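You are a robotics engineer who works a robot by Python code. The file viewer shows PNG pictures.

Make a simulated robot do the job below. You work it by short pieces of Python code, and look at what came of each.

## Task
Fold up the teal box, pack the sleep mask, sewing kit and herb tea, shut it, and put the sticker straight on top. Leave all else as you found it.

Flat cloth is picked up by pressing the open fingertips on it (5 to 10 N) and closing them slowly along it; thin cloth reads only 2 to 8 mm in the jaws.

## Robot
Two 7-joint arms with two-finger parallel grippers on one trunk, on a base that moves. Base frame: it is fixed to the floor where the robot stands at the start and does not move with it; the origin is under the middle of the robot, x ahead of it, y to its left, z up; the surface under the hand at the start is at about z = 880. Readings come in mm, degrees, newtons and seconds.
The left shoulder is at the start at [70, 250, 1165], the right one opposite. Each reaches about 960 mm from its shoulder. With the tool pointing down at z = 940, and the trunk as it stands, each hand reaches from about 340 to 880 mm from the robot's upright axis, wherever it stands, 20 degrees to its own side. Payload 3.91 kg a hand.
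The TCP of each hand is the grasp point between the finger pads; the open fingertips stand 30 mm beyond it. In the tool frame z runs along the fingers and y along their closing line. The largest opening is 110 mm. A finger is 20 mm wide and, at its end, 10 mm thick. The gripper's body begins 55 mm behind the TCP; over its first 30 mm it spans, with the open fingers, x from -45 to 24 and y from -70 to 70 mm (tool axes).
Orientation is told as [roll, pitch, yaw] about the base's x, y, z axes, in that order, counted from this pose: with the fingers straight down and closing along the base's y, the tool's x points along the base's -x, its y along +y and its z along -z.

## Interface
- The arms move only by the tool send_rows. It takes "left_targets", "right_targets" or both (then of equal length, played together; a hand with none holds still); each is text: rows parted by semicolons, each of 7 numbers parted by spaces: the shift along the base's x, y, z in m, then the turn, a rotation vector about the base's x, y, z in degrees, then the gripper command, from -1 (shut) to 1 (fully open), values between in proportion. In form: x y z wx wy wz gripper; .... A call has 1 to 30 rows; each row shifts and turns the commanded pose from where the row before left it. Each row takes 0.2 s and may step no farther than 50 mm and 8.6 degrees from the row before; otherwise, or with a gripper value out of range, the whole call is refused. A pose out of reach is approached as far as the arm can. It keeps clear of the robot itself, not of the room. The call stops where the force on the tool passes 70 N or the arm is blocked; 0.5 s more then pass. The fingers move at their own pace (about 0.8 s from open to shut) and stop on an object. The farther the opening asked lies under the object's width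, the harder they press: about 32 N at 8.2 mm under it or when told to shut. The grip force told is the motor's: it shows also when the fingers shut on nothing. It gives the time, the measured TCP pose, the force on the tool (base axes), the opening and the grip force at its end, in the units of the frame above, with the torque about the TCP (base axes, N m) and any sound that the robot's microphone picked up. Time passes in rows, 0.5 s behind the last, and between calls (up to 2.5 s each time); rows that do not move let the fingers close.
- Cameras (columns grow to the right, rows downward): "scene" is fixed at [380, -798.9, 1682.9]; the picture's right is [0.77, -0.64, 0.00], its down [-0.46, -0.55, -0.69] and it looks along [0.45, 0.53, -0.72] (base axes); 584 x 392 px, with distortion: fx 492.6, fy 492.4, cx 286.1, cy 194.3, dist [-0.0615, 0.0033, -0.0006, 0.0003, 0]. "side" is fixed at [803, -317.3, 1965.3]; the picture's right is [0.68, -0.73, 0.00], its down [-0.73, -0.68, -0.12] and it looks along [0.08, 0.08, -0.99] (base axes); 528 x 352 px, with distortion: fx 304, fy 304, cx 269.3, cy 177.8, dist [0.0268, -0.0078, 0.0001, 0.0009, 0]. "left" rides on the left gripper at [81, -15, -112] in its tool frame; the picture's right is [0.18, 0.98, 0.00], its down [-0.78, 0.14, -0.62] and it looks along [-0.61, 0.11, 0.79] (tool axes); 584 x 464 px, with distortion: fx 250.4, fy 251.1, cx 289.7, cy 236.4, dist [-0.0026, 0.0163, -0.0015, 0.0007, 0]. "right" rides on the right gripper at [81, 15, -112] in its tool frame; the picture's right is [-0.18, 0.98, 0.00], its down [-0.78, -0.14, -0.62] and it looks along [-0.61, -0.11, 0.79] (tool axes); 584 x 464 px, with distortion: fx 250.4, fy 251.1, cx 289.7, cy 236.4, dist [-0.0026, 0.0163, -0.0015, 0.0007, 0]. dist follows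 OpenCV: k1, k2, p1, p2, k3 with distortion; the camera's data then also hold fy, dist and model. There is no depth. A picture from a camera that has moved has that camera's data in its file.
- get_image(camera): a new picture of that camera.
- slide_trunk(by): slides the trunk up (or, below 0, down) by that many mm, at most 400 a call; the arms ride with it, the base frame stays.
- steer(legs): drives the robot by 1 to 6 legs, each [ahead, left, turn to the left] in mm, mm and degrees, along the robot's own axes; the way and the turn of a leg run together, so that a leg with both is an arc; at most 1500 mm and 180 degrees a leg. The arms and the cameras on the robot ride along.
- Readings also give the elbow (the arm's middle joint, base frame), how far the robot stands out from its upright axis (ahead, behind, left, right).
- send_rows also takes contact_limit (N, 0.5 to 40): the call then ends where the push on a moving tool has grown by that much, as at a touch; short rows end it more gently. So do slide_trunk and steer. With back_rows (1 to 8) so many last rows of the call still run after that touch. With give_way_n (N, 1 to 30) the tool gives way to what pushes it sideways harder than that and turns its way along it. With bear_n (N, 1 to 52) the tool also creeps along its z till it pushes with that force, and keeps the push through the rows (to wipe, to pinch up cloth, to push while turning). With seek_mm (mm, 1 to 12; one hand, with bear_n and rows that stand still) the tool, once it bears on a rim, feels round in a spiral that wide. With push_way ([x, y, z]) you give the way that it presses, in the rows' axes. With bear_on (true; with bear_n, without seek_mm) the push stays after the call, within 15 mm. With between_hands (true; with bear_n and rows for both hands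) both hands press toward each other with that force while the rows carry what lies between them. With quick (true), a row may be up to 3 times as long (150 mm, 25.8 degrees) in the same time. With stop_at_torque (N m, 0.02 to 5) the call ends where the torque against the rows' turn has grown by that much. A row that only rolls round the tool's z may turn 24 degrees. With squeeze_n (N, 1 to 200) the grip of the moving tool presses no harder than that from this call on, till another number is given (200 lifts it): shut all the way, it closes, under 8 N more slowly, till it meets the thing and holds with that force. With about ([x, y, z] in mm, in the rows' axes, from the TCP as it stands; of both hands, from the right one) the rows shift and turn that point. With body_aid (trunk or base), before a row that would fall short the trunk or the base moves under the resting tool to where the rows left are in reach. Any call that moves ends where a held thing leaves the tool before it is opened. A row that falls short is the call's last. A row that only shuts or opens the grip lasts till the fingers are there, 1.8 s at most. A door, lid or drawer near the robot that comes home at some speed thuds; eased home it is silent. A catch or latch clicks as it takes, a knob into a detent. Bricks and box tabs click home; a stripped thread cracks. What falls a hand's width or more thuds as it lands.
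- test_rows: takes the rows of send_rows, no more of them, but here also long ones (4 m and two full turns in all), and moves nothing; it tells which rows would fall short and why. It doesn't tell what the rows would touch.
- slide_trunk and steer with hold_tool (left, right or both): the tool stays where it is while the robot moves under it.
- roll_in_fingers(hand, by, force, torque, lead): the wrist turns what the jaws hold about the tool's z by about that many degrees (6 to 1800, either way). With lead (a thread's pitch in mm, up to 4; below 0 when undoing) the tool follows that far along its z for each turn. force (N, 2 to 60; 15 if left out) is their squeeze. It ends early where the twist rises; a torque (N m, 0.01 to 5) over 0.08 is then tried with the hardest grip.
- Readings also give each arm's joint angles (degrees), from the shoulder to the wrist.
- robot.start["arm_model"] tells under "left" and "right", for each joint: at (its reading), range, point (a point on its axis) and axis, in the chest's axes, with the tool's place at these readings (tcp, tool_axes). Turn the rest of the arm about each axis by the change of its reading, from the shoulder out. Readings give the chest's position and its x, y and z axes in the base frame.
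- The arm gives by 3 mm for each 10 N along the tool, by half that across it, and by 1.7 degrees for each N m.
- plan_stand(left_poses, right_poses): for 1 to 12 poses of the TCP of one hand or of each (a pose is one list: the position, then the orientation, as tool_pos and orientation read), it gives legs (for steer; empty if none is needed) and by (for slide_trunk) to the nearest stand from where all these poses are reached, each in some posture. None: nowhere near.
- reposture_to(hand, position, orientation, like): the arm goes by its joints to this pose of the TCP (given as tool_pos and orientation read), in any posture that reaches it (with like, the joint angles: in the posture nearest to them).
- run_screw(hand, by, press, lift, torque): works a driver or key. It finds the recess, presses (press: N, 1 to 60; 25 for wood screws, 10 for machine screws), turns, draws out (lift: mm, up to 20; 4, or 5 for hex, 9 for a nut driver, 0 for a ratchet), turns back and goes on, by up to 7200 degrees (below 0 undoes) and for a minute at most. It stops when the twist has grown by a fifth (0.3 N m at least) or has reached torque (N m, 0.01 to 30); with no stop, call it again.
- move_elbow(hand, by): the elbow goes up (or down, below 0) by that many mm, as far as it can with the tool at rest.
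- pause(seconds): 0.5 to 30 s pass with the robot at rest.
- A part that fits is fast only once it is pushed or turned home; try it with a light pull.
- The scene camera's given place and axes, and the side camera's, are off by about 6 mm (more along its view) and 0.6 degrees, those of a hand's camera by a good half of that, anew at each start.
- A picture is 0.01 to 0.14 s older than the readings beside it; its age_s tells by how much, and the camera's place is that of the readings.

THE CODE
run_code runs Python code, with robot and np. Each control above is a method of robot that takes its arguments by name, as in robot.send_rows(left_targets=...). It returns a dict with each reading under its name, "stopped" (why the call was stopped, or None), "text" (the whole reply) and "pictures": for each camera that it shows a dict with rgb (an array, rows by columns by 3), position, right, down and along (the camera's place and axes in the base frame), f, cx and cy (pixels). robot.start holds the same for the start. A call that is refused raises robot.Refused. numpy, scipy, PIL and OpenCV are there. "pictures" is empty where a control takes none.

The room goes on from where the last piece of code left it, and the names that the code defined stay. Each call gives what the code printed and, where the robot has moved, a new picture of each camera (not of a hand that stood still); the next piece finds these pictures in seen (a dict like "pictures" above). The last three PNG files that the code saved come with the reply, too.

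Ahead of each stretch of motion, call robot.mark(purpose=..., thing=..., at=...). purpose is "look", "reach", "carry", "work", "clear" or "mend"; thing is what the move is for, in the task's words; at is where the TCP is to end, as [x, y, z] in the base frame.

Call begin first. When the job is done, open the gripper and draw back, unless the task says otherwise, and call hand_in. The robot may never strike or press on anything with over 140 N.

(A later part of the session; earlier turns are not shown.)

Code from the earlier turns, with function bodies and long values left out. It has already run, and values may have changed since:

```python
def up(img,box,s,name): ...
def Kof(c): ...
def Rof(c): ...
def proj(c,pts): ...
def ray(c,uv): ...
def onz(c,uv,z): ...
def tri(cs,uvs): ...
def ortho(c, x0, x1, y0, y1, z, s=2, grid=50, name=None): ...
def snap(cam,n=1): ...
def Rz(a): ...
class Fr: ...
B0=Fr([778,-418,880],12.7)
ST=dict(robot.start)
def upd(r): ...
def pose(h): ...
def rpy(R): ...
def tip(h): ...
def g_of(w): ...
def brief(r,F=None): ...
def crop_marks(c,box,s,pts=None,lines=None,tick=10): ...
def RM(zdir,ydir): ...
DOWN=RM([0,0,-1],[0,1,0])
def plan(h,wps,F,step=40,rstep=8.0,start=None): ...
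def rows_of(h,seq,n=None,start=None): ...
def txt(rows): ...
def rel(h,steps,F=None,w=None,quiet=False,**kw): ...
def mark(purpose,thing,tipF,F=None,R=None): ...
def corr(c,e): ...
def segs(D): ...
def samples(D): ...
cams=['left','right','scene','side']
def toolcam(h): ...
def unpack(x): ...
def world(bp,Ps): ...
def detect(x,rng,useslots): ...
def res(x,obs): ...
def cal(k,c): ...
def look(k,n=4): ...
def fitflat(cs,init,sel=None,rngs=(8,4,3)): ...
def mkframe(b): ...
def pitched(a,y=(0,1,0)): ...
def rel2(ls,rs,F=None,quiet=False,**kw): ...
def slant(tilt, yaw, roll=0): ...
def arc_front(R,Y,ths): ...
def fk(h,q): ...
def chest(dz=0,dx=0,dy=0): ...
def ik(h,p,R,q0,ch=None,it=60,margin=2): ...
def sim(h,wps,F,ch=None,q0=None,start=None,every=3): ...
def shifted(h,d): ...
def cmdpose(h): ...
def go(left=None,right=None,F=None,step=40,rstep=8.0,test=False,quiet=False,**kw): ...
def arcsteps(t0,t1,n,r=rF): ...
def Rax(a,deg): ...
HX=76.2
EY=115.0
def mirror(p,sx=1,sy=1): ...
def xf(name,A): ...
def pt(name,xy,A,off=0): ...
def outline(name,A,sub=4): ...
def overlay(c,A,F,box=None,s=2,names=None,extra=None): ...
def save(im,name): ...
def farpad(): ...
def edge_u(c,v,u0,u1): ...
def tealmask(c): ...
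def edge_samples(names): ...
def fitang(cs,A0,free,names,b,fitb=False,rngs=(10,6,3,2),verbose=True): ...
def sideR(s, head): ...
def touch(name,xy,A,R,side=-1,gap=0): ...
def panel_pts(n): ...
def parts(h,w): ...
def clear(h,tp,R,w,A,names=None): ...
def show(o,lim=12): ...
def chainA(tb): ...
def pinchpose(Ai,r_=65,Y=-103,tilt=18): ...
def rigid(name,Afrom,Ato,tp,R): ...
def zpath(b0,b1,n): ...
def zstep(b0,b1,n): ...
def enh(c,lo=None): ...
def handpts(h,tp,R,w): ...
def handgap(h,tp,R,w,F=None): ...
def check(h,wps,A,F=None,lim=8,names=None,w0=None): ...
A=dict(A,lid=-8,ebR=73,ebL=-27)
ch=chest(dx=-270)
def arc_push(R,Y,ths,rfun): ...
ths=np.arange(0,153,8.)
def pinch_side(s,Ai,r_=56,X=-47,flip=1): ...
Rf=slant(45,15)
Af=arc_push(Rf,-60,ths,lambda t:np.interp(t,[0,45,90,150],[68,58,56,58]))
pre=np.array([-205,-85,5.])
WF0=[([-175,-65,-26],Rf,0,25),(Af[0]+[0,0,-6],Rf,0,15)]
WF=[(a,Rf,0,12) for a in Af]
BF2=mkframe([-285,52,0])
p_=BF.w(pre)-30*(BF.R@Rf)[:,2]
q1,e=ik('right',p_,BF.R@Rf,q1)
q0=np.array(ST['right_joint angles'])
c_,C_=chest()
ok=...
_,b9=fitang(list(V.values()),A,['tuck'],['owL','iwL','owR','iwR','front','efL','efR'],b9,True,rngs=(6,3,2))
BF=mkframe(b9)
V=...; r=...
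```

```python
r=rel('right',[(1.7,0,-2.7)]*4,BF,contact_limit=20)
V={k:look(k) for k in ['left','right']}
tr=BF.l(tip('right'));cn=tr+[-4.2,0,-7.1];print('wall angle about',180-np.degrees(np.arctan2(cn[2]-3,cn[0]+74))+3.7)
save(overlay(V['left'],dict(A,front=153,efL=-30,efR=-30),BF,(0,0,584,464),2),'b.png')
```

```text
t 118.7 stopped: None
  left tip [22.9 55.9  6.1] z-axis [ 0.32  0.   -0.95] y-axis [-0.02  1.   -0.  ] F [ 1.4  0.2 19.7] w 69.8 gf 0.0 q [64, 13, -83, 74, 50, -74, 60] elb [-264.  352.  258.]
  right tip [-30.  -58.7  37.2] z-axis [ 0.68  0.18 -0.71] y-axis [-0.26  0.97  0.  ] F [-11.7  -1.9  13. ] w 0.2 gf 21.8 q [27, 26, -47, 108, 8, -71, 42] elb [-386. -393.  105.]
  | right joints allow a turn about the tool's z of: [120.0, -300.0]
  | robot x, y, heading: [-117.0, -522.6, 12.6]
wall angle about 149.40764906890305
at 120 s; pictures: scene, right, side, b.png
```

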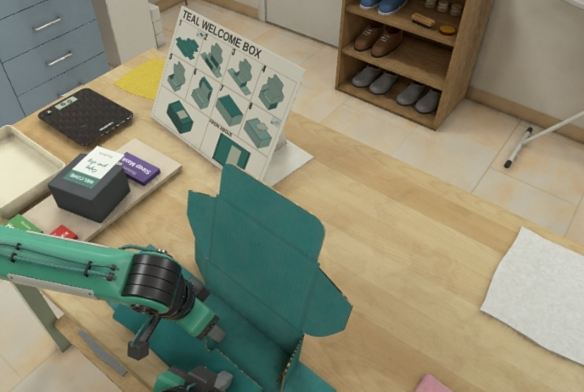

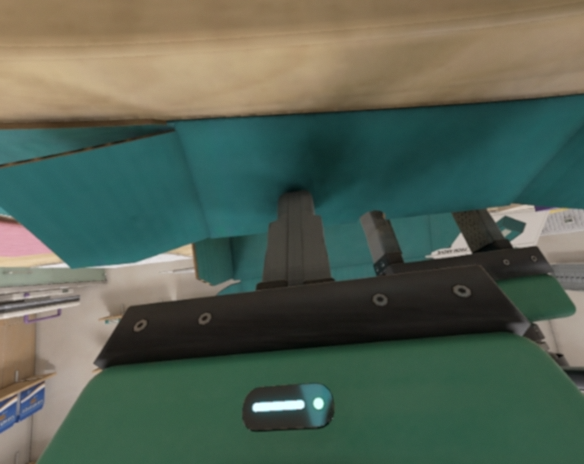

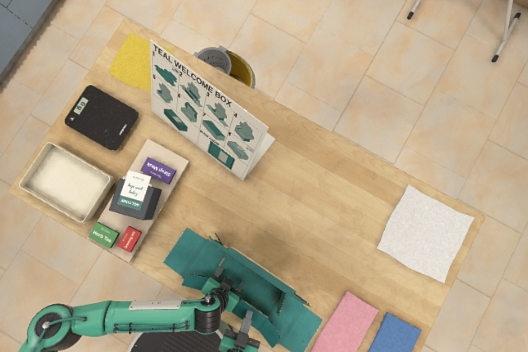

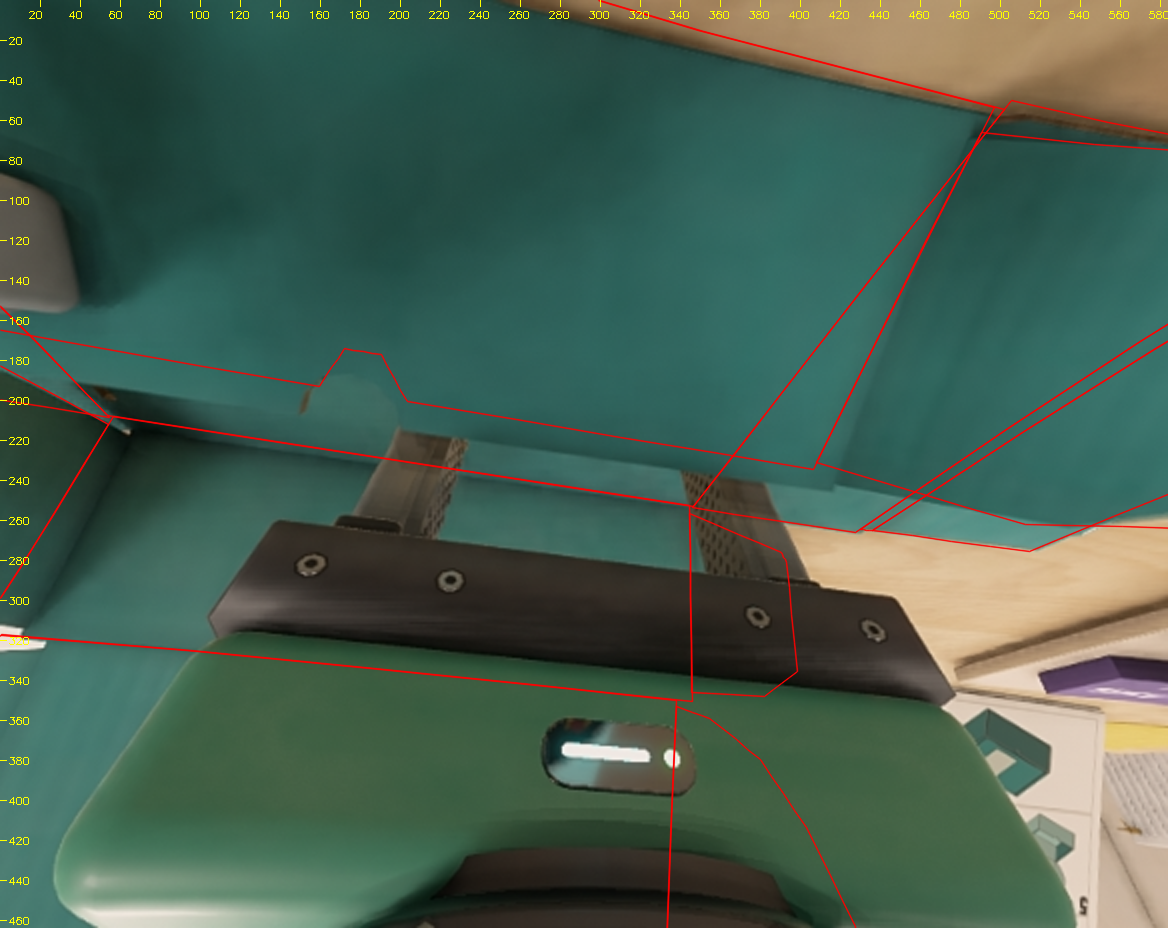

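```python
Wb=[(Af[i],Rf,0,25) for i in(16,14,12,10)]+[([-135,-85,60],slant(40,20),0,25),([-150,-150,70],slant(30,30),0,30)]
mark('clear','teal box',Wb[-1][0],BF,Wb[-1][1])
r=go(right=Wb,F=BF)
V={k:look(k) for k in cams}
A,b10=fitang(list(V.values()),dict(A,front=78,efL=-10,efR=-10),['front','efL','efR'],['owL','iwL','owR','iwR','front','efL','efR','lid','tuck','duL','duR'],b9+[3,0,0],True,rngs=(12,6,3,2));BF=mkframe(b10)
save(overlay(V['left'],A,BF,(0,0,584,464),2),'b.png')
save(overlay(V['right'],A,BF,(0,0,584,464),2),'a.png')
```

```text
t 122.0 stopped: None
  left tip [22.9 55.9  6. ] z-axis [ 0.32  0.01 -0.95] y-axis [-0.02  1.    0.  ] F [-2.6  0.2 19. ] w 69.8 gf 0.1 q [64, 13, -83, 74, 50, -75, 60] elb [-266.  356.  259.]
  right tip [-148.9 -150.4   63.2] z-axis [ 0.43  0.25 -0.87] y-axis [-0.5   0.87  0.  ] F [0.3 0.1 0.4] w 0.2 gf 22.0 q [23, 46, -42, 128, 36, -80, 31] elb [-431. -517.  170.]
  | right joints allow a turn about the tool's z of: [190.0, -260.0]
  | robot x, y, heading: [-117.0, -522.6, 12.6]
{'front': 78.9, 'efL': -6.6, 'efR': -8.4} [-227.5   42.5   -3.4] n 251 med 0.23
at 122 s; pictures: scene, right, side, b.png, a.png
```

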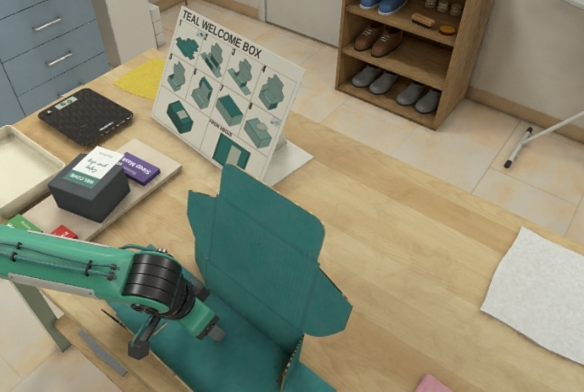

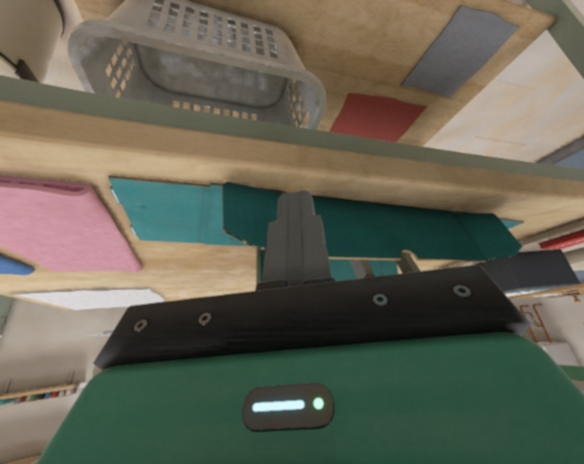

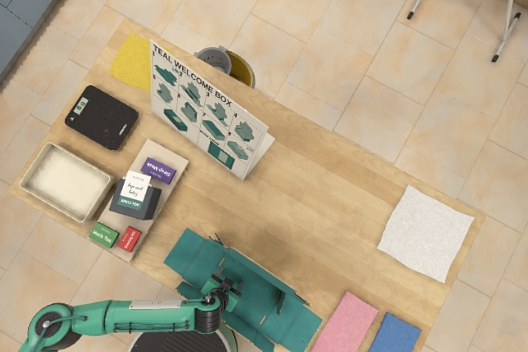

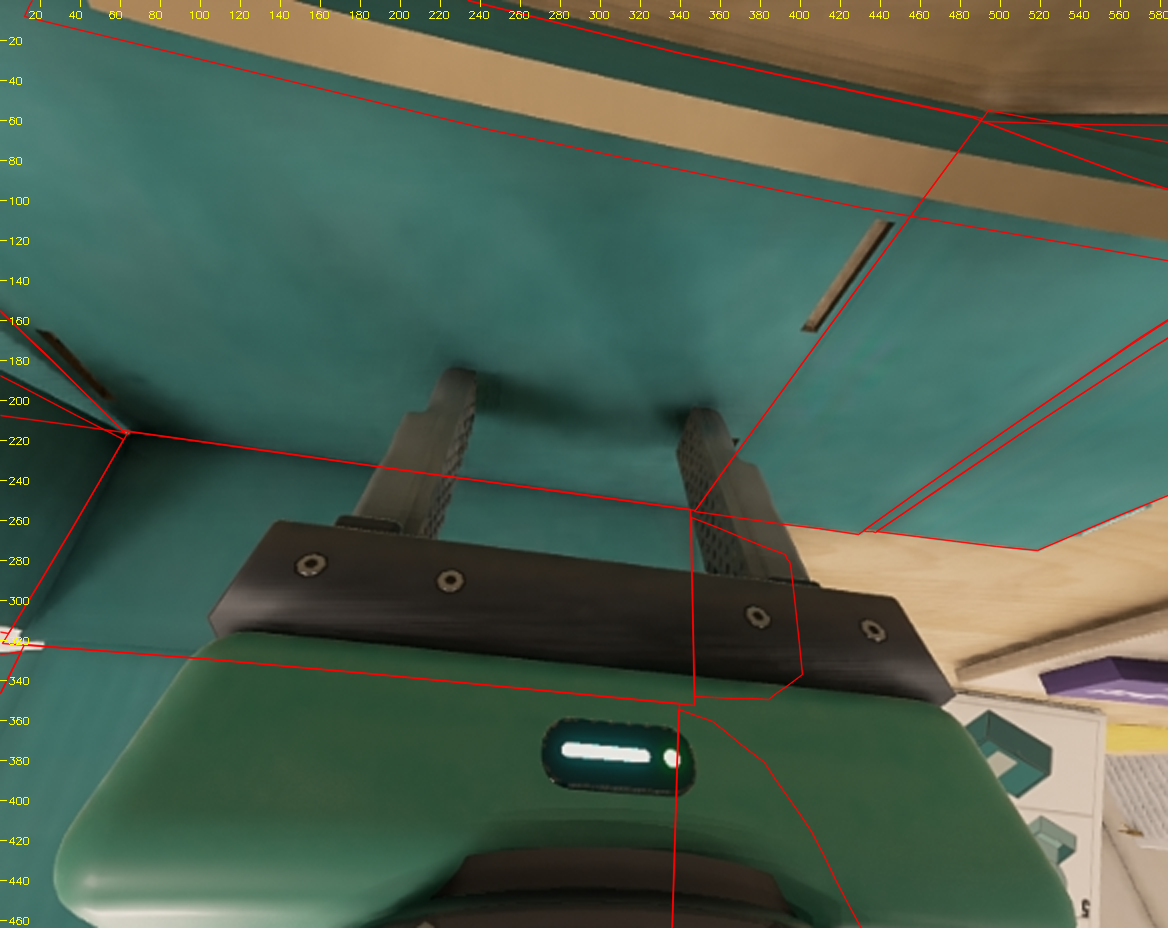

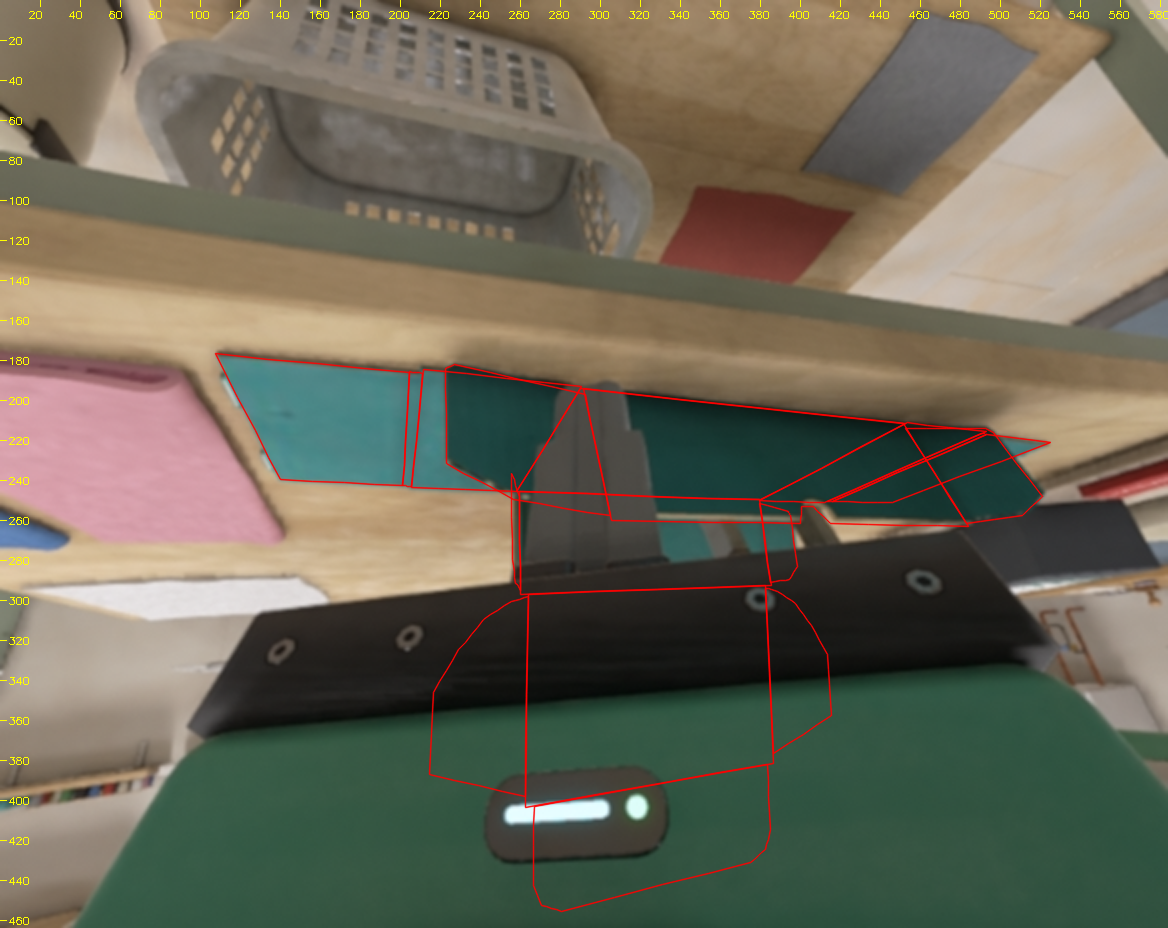

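```python
def lean(s,head,yaw=0):
    ax=np.array([np.sin(np.radians(head)),-np.cos(np.radians(head)),0])
    return Rax(ax,s)@Rz(yaw)@DOWN
def earsweep(name,es,Abase,wall,wallang,Rfun,r_=52,h_=24):
    sx=-1 if name[1]=='f' else 1;sy=1 if name[2]=='L' else -1;W=[]
    for e_ in es:
        R_=Rfun(e_);Ai=dict(Abase);Ai[name]=e_;Ai[wall]=wallang(e_)
        t_=touch(name,[sx*(HX+h_),sy*(EY+r_)],Ai,R_,gap=1);t_[2]=max(t_[2],24);W.append((t_,R_,0,14,Ai))
    return W
Rfun=lambda e:lean(np.interp(e,[-8,90,155],[28,20,14]),np.interp(e,[-8,90,155],[15,90,140]),np.interp(e,[-8,60,155],[15,10,0]))
WE=earsweep('efR',np.linspace(-8,156,13),A,'front',lambda e:np.interp(e,[-8,20,90,156],[79,84,84,79]),Rfun)
for t_,R_,_,_,Ai in WE: print(round(Ai['efR']),t_.round(),show(clear('right',t_,R_,0,Ai),12),'| gap',handgap('right',t_,R_,0))
WE=[w[:4] for w in WE]
W0=[(WE[0][0]+[-18,0,6],WE[0][1],0,25)]
go(right=W0+WE,F=BF,test=True)
```

```text
-8 [-102. -164.   24.] f+:5(efR) f-:2(efR) f-up:5(efR) zmin body 81 | gap 123
6 [ -87. -168.   24.] f+:4(efR) f+up:11(efR) f-:2(efR) f-up:8(efR) zmin body 84 | gap 126
19 [ -73. -168.   26.] f+:3(efR) f+up:10(efR) f-:3(efR) f-up:11(efR) zmin body 83 | gap 128
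33 [ -62. -166.   27.] f+:2(efR) f+up:8(efR) f-:5(efR) zmin body 82 | gap 130
47 [ -51. -162.   28.] f+:3(efR) f+up:7(efR) f-:8(efR) zmin body 83 | gap 130
60 [ -41. -154.   29.] f+:3(efR) f+up:7(efR) f-:10(efR) zmin body 84 | gap 124
74 [ -33. -143.   30.] f+:3(efR) f+up:6(efR) f-:11(efR) zmin body 86 | gap 113
88 [ -28. -130.   30.] f+:3(efR) f+up:6(efR) zmin body 89 | gap 98
101 [ -26. -117.   31.] f+:3(efR) f+up:6(efR) f-:11(efR) zmin body 92 | gap 83
115 [ -27. -106.   32.] f+:2(efR) f+up:7(efR) f-:11(efR) zmin body 93 | gap 68
129 [-31. -94.  33.] f+:3(efR) f+up:8(efR) f-:10(efR) zmin body 94 | gap 54
142 [-37. -83.  32.] f+:3(efR) f+up:9(efR) f-:8(efR) zmin body 95 | gap 39
156 [-47. -73.  31.] f+:2(efR) f+up:10(efR) f-:6(efR) zmin body 96 | gap 26
21 rows: every row is in reach
at 122 s; pictures: scene, side
```

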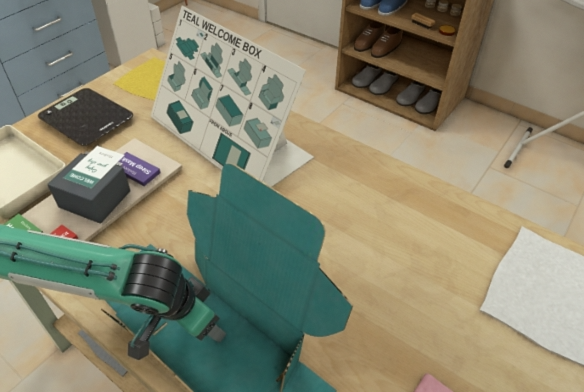

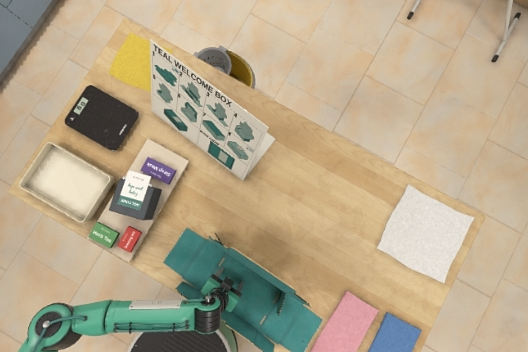

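```python
mark('work','teal box',WE[-1][0],BF,WE[-1][1])
r=go(right=W0+WE,F=BF)
Wb=[(w[0],w[1],0,25) for w in WE[::-1][2:7:2]]+[([-40,-178,48],lean(22,70,10),0,25)]
mark('clear','teal box',Wb[-1][0],BF,Wb[-1][1])
r=go(right=Wb,F=BF)
V={k:look(k) for k in cams}
A['efR']=78
save(overlay(V['side'],A,BF,(160,200,340,352),6),'b.png')
save(overlay(V['right'],A,BF,(0,0,584,464),2),'a.png')
```

```text
t 127.2 stopped: None
  left tip [19.3 55.4  6. ] z-axis [ 0.31 -0.   -0.95] y-axis [0.01 1.   0.  ] F [-2.3 -0.  17.5] w 69.8 gf 0.1 q [64, 13, -83, 75, 50, -75, 60] elb [-261.  362.  257.]
  right tip [-47.7 -73.5  31.9] z-axis [-0.19  0.15 -0.97] y-axis [0.01 0.99 0.16] F [-0.2 -0.6  1.2] w 0.2 gf 22.0 q [47, 19, -45, 79, 58, -105, 44] elb [-294. -335.  177.]
  | right joints allow a turn about the tool's z of: [130.0, -220.0]
  | robot x, y, heading: [-116.9, -522.6, 12.6]
t 129.8 stopped: None
  left tip [19.3 55.4  6. ] z-axis [ 0.31 -0.   -0.95] y-axis [0.01 1.   0.  ] F [-1.2  0.6 17.9] w 69.8 gf 0.0 q [64, 13, -83, 75, 50, -75, 60] elb [-261.  362.  257.]
  right tip [ -38.9 -176.6   50.1] z-axis [ 0.13  0.35 -0.93] y-axis [-0.19  0.93  0.32] F [-0.1  0.2  0.2] w 0.2 gf 22.0 q [36, 37, -35, 96, 62, -87, 27] elb [-373. -449.  174.]
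  | right joints allow a turn about the tool's z of: [180.0, -200.0]
  | robot x, y, heading: [-116.9, -522.7, 12.6]
at 130 s; pictures: scene, right, side, b.png, a.png
```

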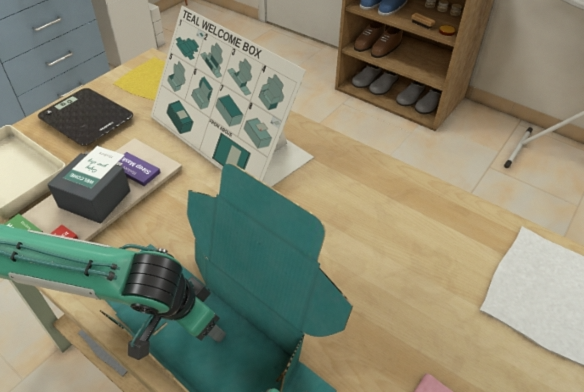

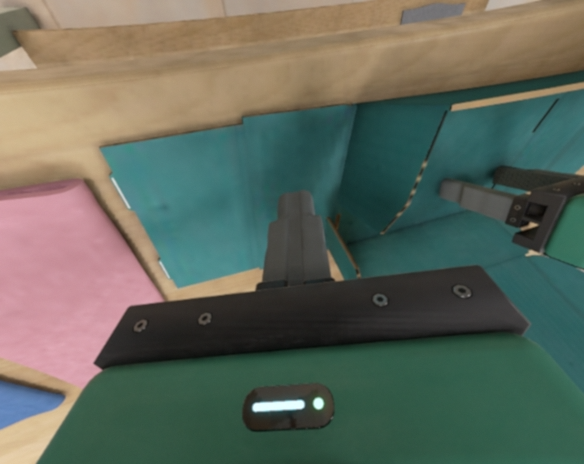

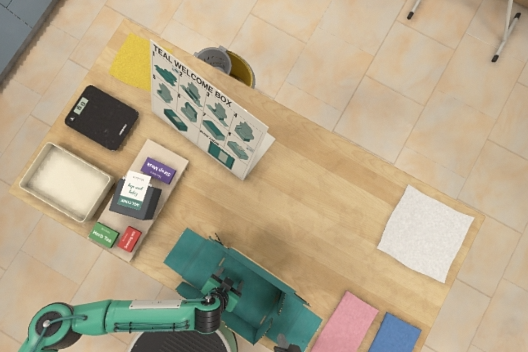

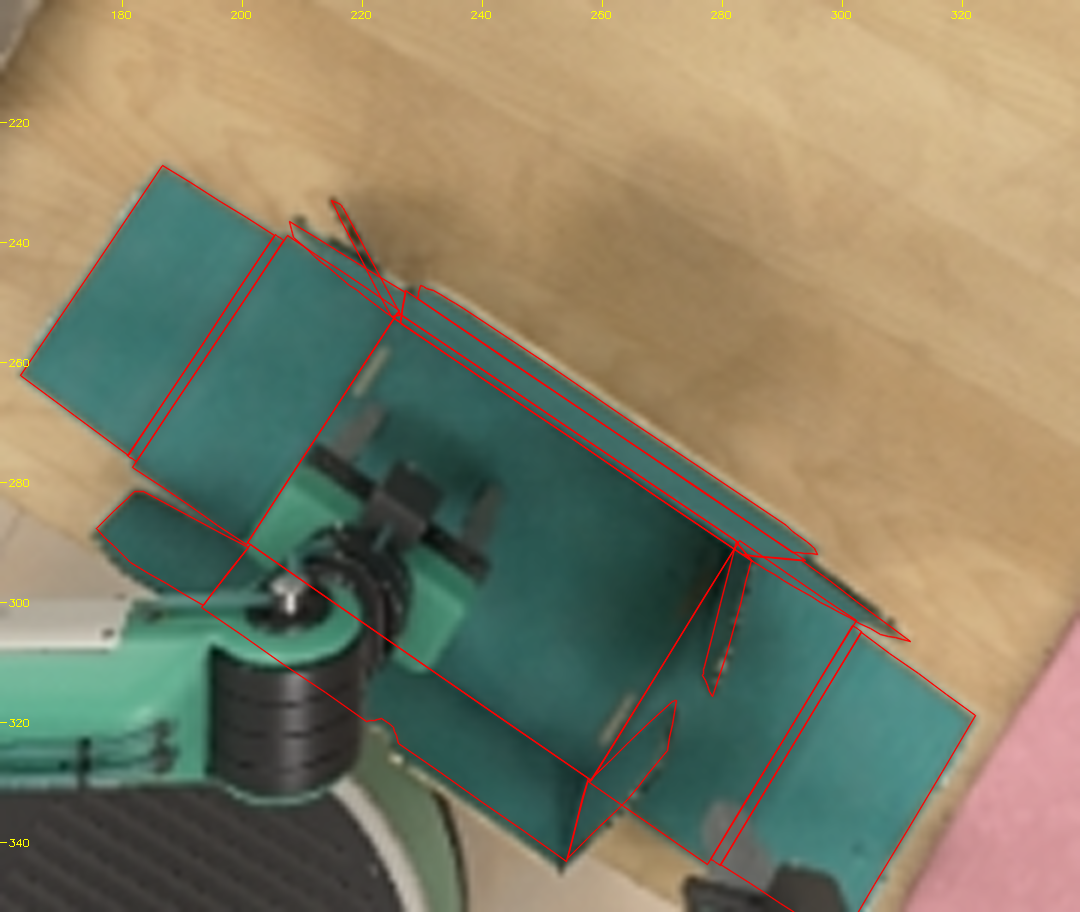

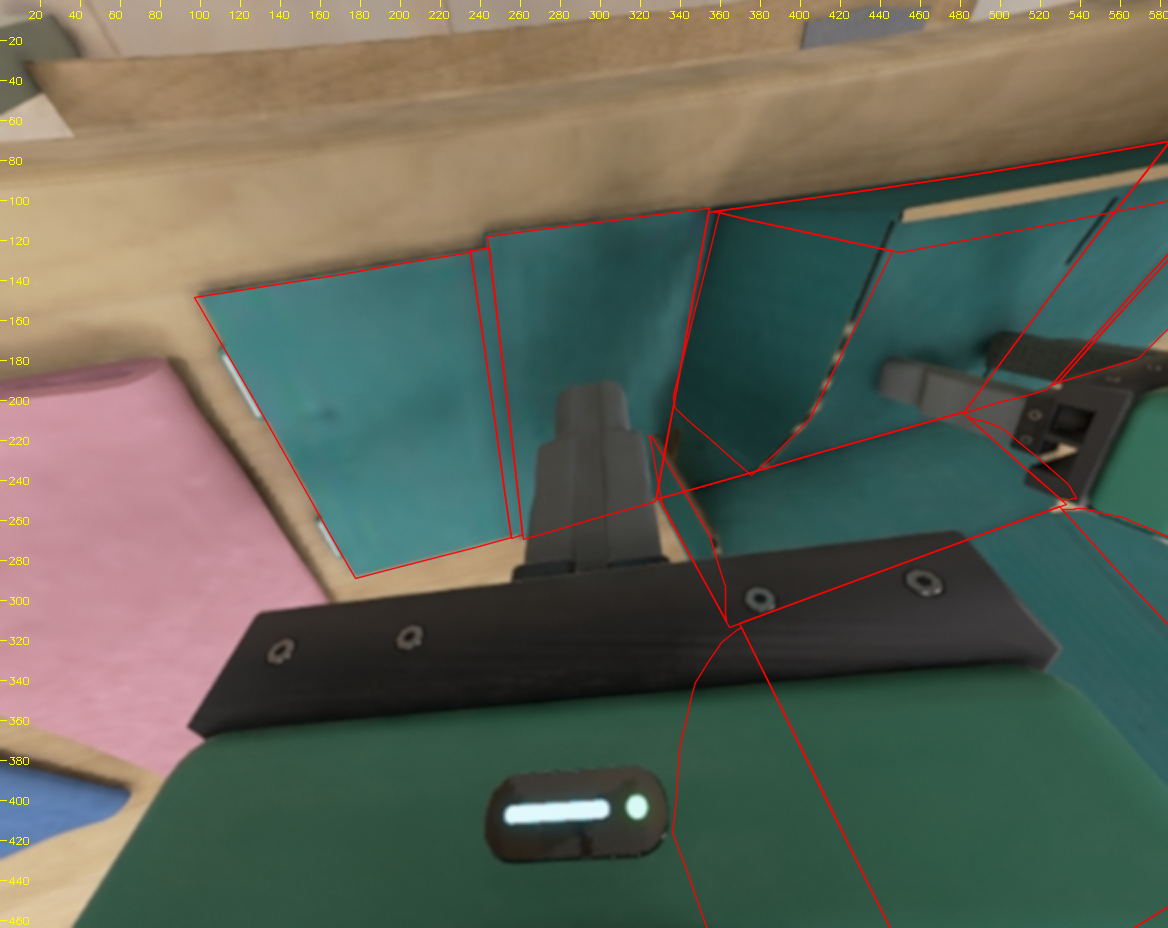

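```python
A['front']=77
bT=np.array([-303,47,0.]);BT=mkframe(bT)
tl=B0.l(tip('left'));print(tl)
Rv=pitched(3)
# front wall's inner foot in B0 at the two fingers, now and at the end
y0=72
L1=[(tl+[0,0,7],None,None,7),([-270,y0,11],Rv,110,20),([-281,y0,10],Rv,110,10)]
xe=bT[0]-HX+10.3
L2=[([-300,y0+1,10],Rv,110,6),([xe+8,y0+5,10],Rv,110,10),([xe,y0+5,10],Rv,110,4)]
Rpin=RM([1,0,0],[0,0,-1]);print('camera side',Rpin[:,0])
R1=[([-330,-160,85],lean(40,30,30),0,30),([-440,-205,40],Rax([1,0,0],15)@RM([1,0,-.35],[0,0,-1]),36,30),([-425,-210,1.5],Rpin,36,20)]
q=sim('right',R1,B0)
check('right',[(BF.l(B0.w(w[0])),BF.R.T@B0.R@w[1],w[2]) for w in R1],A)
go(left=L1+L2,right=R1,test=True)
```

```text
[-204.9541037    96.66441266    6.01723567]
camera side [ 0. -1.  0.]
0 [ 33  40 -35 101  59 -83  24] err 0 tip [-287. -137.   57.] elb [-645. -400.  174.] wrist(chest) [ 557. -302. -167.]
3 [ 23  49 -33 116  50 -68  16] err 0 tip [-319. -154.   78.] elb [-711. -449.  188.] wrist(chest) [ 471. -317. -168.]
6 [ 13  56 -33 125  31 -58  12] err 0 tip [-354. -170.   75.] elb [-764. -477.  205.] wrist(chest) [ 397. -314. -194.]
9 [  0  59 -34 130   1 -52  12] err 0 tip [-391. -185.   60.] elb [-814. -488.  211.] wrist(chest) [ 328. -307. -239.]
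12 [-14  59 -32 130 -33 -45  14] err 0 tip [-428. -200.   45.] elb [-870. -488.  214.] wrist(chest) [ 267. -313. -296.]
15 [-21  50 -30 121 -66 -41  21] err 0 tip [-432. -208.   21.] elb [-910. -450.  174.] wrist(chest) [ 248. -310. -369.]
17 [-19  44 -32 111 -88 -43  30] err 0 tip [-425. -210.    2.] elb [-914. -421.  144.] wrist(chest) [ 252. -305. -425.]
14 [-194. -261.   30.] 36  zmin body -9 zf -9
15 [-190. -262.   21.] 36  zmin body -25 zf -25
16 [-186. -263.   11.] 36  zmin body -41 zf -41
17 [-182. -264.    2.] 36  zmin body -57 zf -57
21 rows: every row is in reach
at 130 s; pictures: scene, side
```

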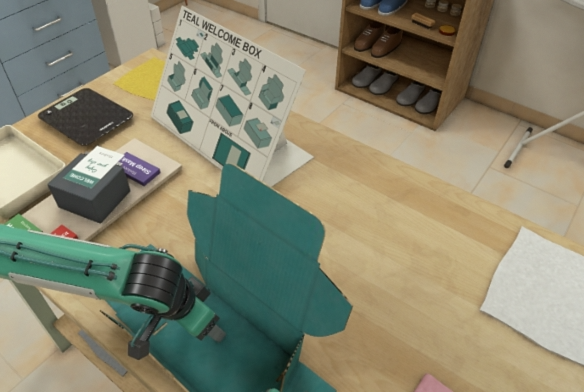

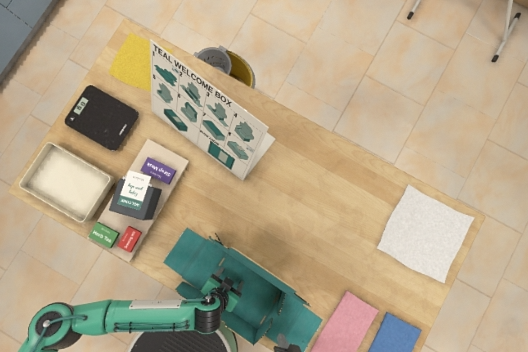

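```python
mark('carry','teal box',[xe,y0+5,10],B0,Rv)
r=go(left=L1+L2,right=R1)
V={k:look(k) for k in cams}
FL=['owL','iwL','owR','iwR']
A_,b11=fitang(list(V.values()),A,['front','back','lid'],FL+['front','efL','lid','tuck','duL','duR'],bT,True,rngs=(12,6,3,2));BF=mkframe(b11)
save(overlay(V['side'],A_,BF,(140,220,340,352),6),'b.png')
save(overlay(V['right'],A_,BF,(0,0,584,464),2),'a.png')
```

```text
t 134.4 stopped: None
  left tip [-369.1   78.2    5.2] z-axis [ 0.05 -0.   -1.  ] y-axis [ 0.  1. -0.] F [ 0.8 -0.7 -0.3] w 109.9 gf 0.0 q [60, 16, -83, 94, 58, -90, 76] elb [-487.  437.  233.]
  right tip [-426.8 -210.4   -1.3] z-axis [ 1.  0. -0.] y-axis [-0. -0. -1.] F [-0.2 -0.7 -0.3] w 36.0 gf 0.0 q [-20, 45, -33, 112, -89, -45, 30] elb [-912. -428.  148.]
  | left joints allow a turn about the tool's z of: [250.0, -130.0]
  | right joints allow a turn about the tool's z of: [140.0, -200.0]
  | robot x, y, heading: [-116.9, -522.6, 12.6]
{'front': 74.4, 'back': 75.8, 'lid': -1.0} [-3.034e+02  4.900e+01 -2.000e-01] n 250 med 0.25
at 134 s; pictures: scene, right, left, side, b.png, a.png
```

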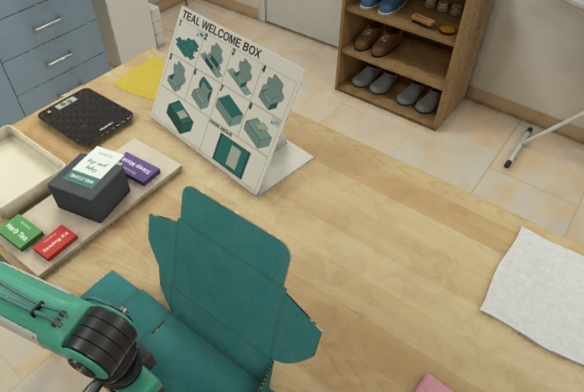

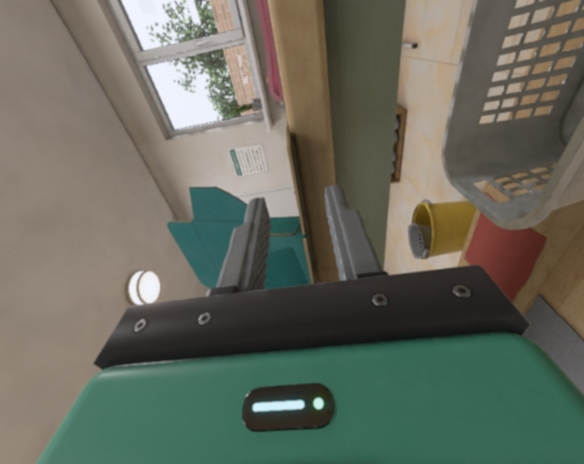

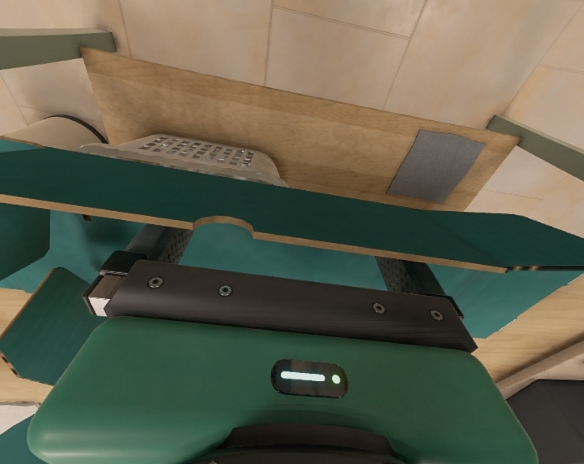

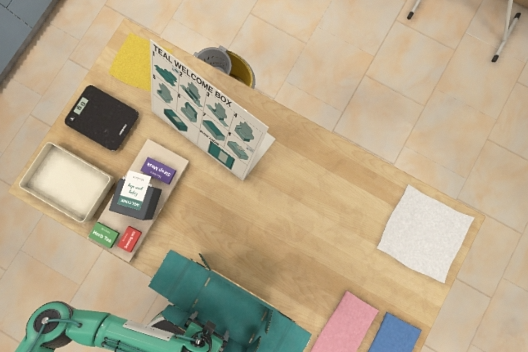

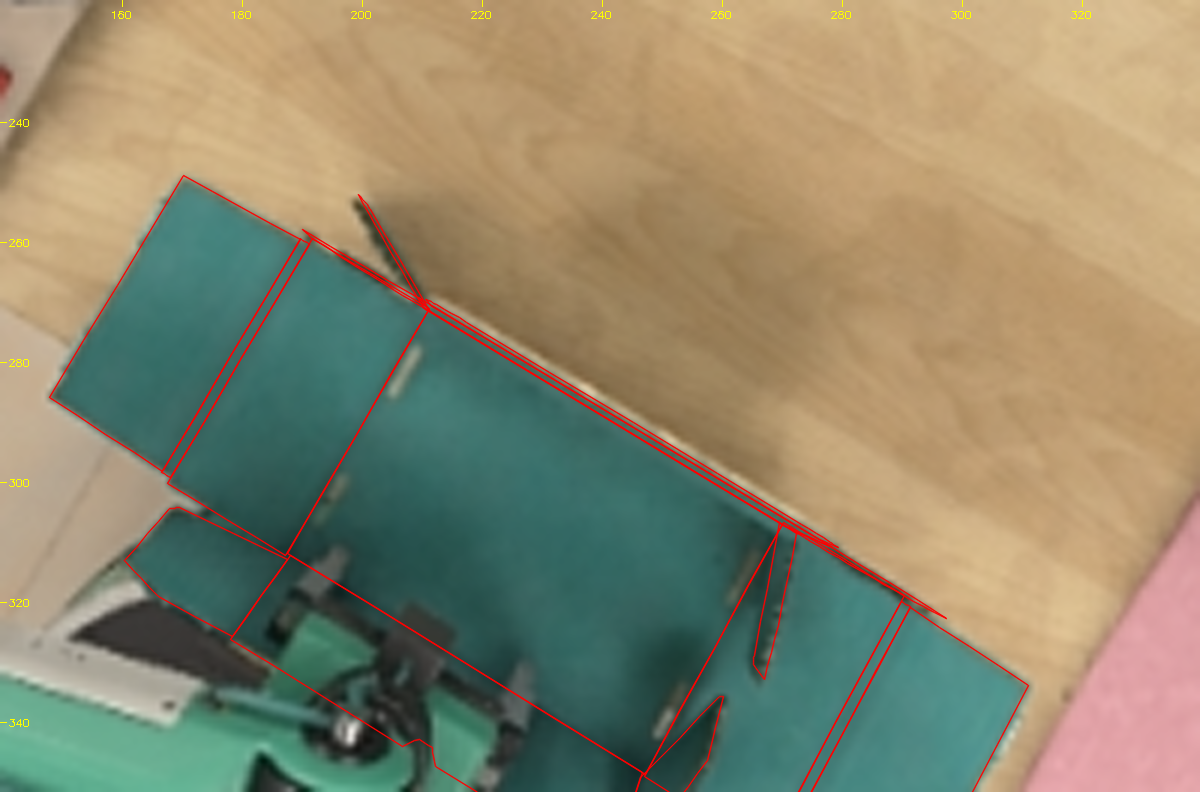

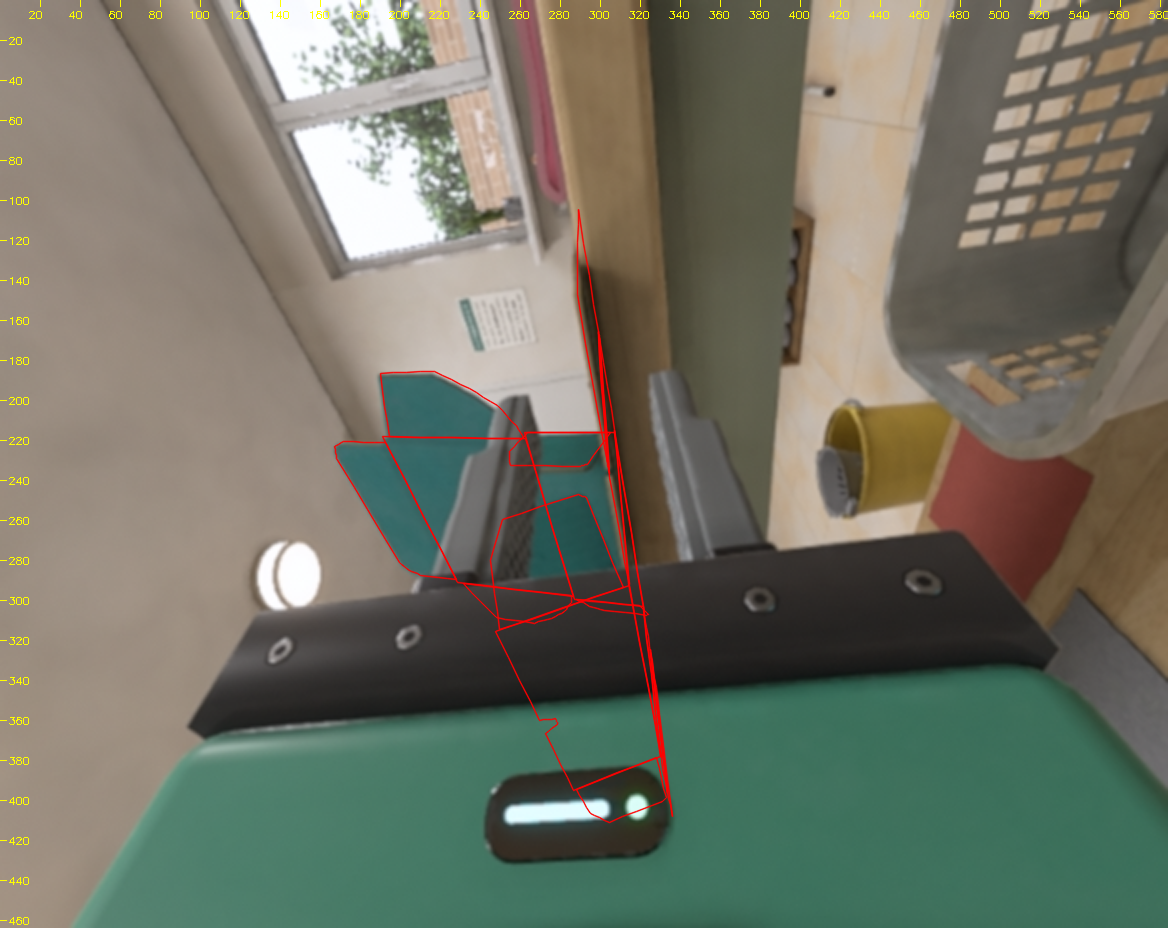

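```python
def cmdpose(h):
    p,R=pose(h);f=np.array(ST[h+'_wrist_force'],float)
    if np.linalg.norm(f)>4:
        fl=R.T@f;p=p-R@(fl*[.25,.25,.45])
    return p,R
A=dict(A,front=75,back=79,lid=-4)
Rh2=pitched(14)
tl=BF.l(tip('left'))
Lw=[(tl+[10,0,8],None,None,12),([4,60,15],Rh2,70,25),([4,60,9],Rh2,70,6)]
tpin,Rpin=pinch_side(-1,{},r_=56,X=-49.5,flip=-1);tpin[2]=1.5;print(tpin,Rpin.round(2))
Rw=[(tpin+[-35,0,0],Rpin,36,20),(tpin,Rpin,36,9)]
mark('reach','teal box',tpin,BF,Rpin)
r=go(left=Lw,right=Rw,F=BF,quiet=True)
r=rel('left',[(0,0,-2),(0,0,-2),(0,0,-2),(0,0,0),(0,0,0)],BF,bear_n=18,bear_on=True)
V={k:look(k) for k in cams}
A_,b11=fitang(list(V.values()),A,['front'],FL+['front','efL'],b11,True,rngs=(4,2));BF=mkframe(b11)
save(overlay(V['right'],A,BF,(150,50,450,350),4,names=['iwR','owR']),'a.png')
save(overlay(V['left'],A,BF,(0,0,584,464),2),'b.png')
```

```text
[ -49.5 -257.5    1.5] [[ 0. -0.  1.]
 [-1. -0.  0.]
 [ 0. -1.  0.]]
t 137.4 stopped: None
  left tip [ 4.7 62.2  5. ] z-axis [ 0.24  0.   -0.97] y-axis [0. 1. 0.] F [-3.4  4.5 18.6] w 69.8 gf 0.1 q [61, 19, -83, 91, 49, -83, 72] elb [-182.  406.  240.]
  right tip [ -50.  -257.3    1.1] z-axis [1.   0.   0.01] y-axis [ 0.01  0.   -1.  ] F [ 0.8  0.5 -0.8] w 36.0 gf 0.0 q [-10, 40, -32, 105, -84, -38, 27] elb [-562. -456.  118.]
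  | left joints allow a turn about the tool's z of: [260.0, -140.0]
  | robot x, y, heading: [-117.0, -522.6, 12.6]
{'front': 76.6} [-304.    48.    -0.5] n 90 med 0.24
at 137 s; pictures: scene, right, left, side, a.png, b.png
```

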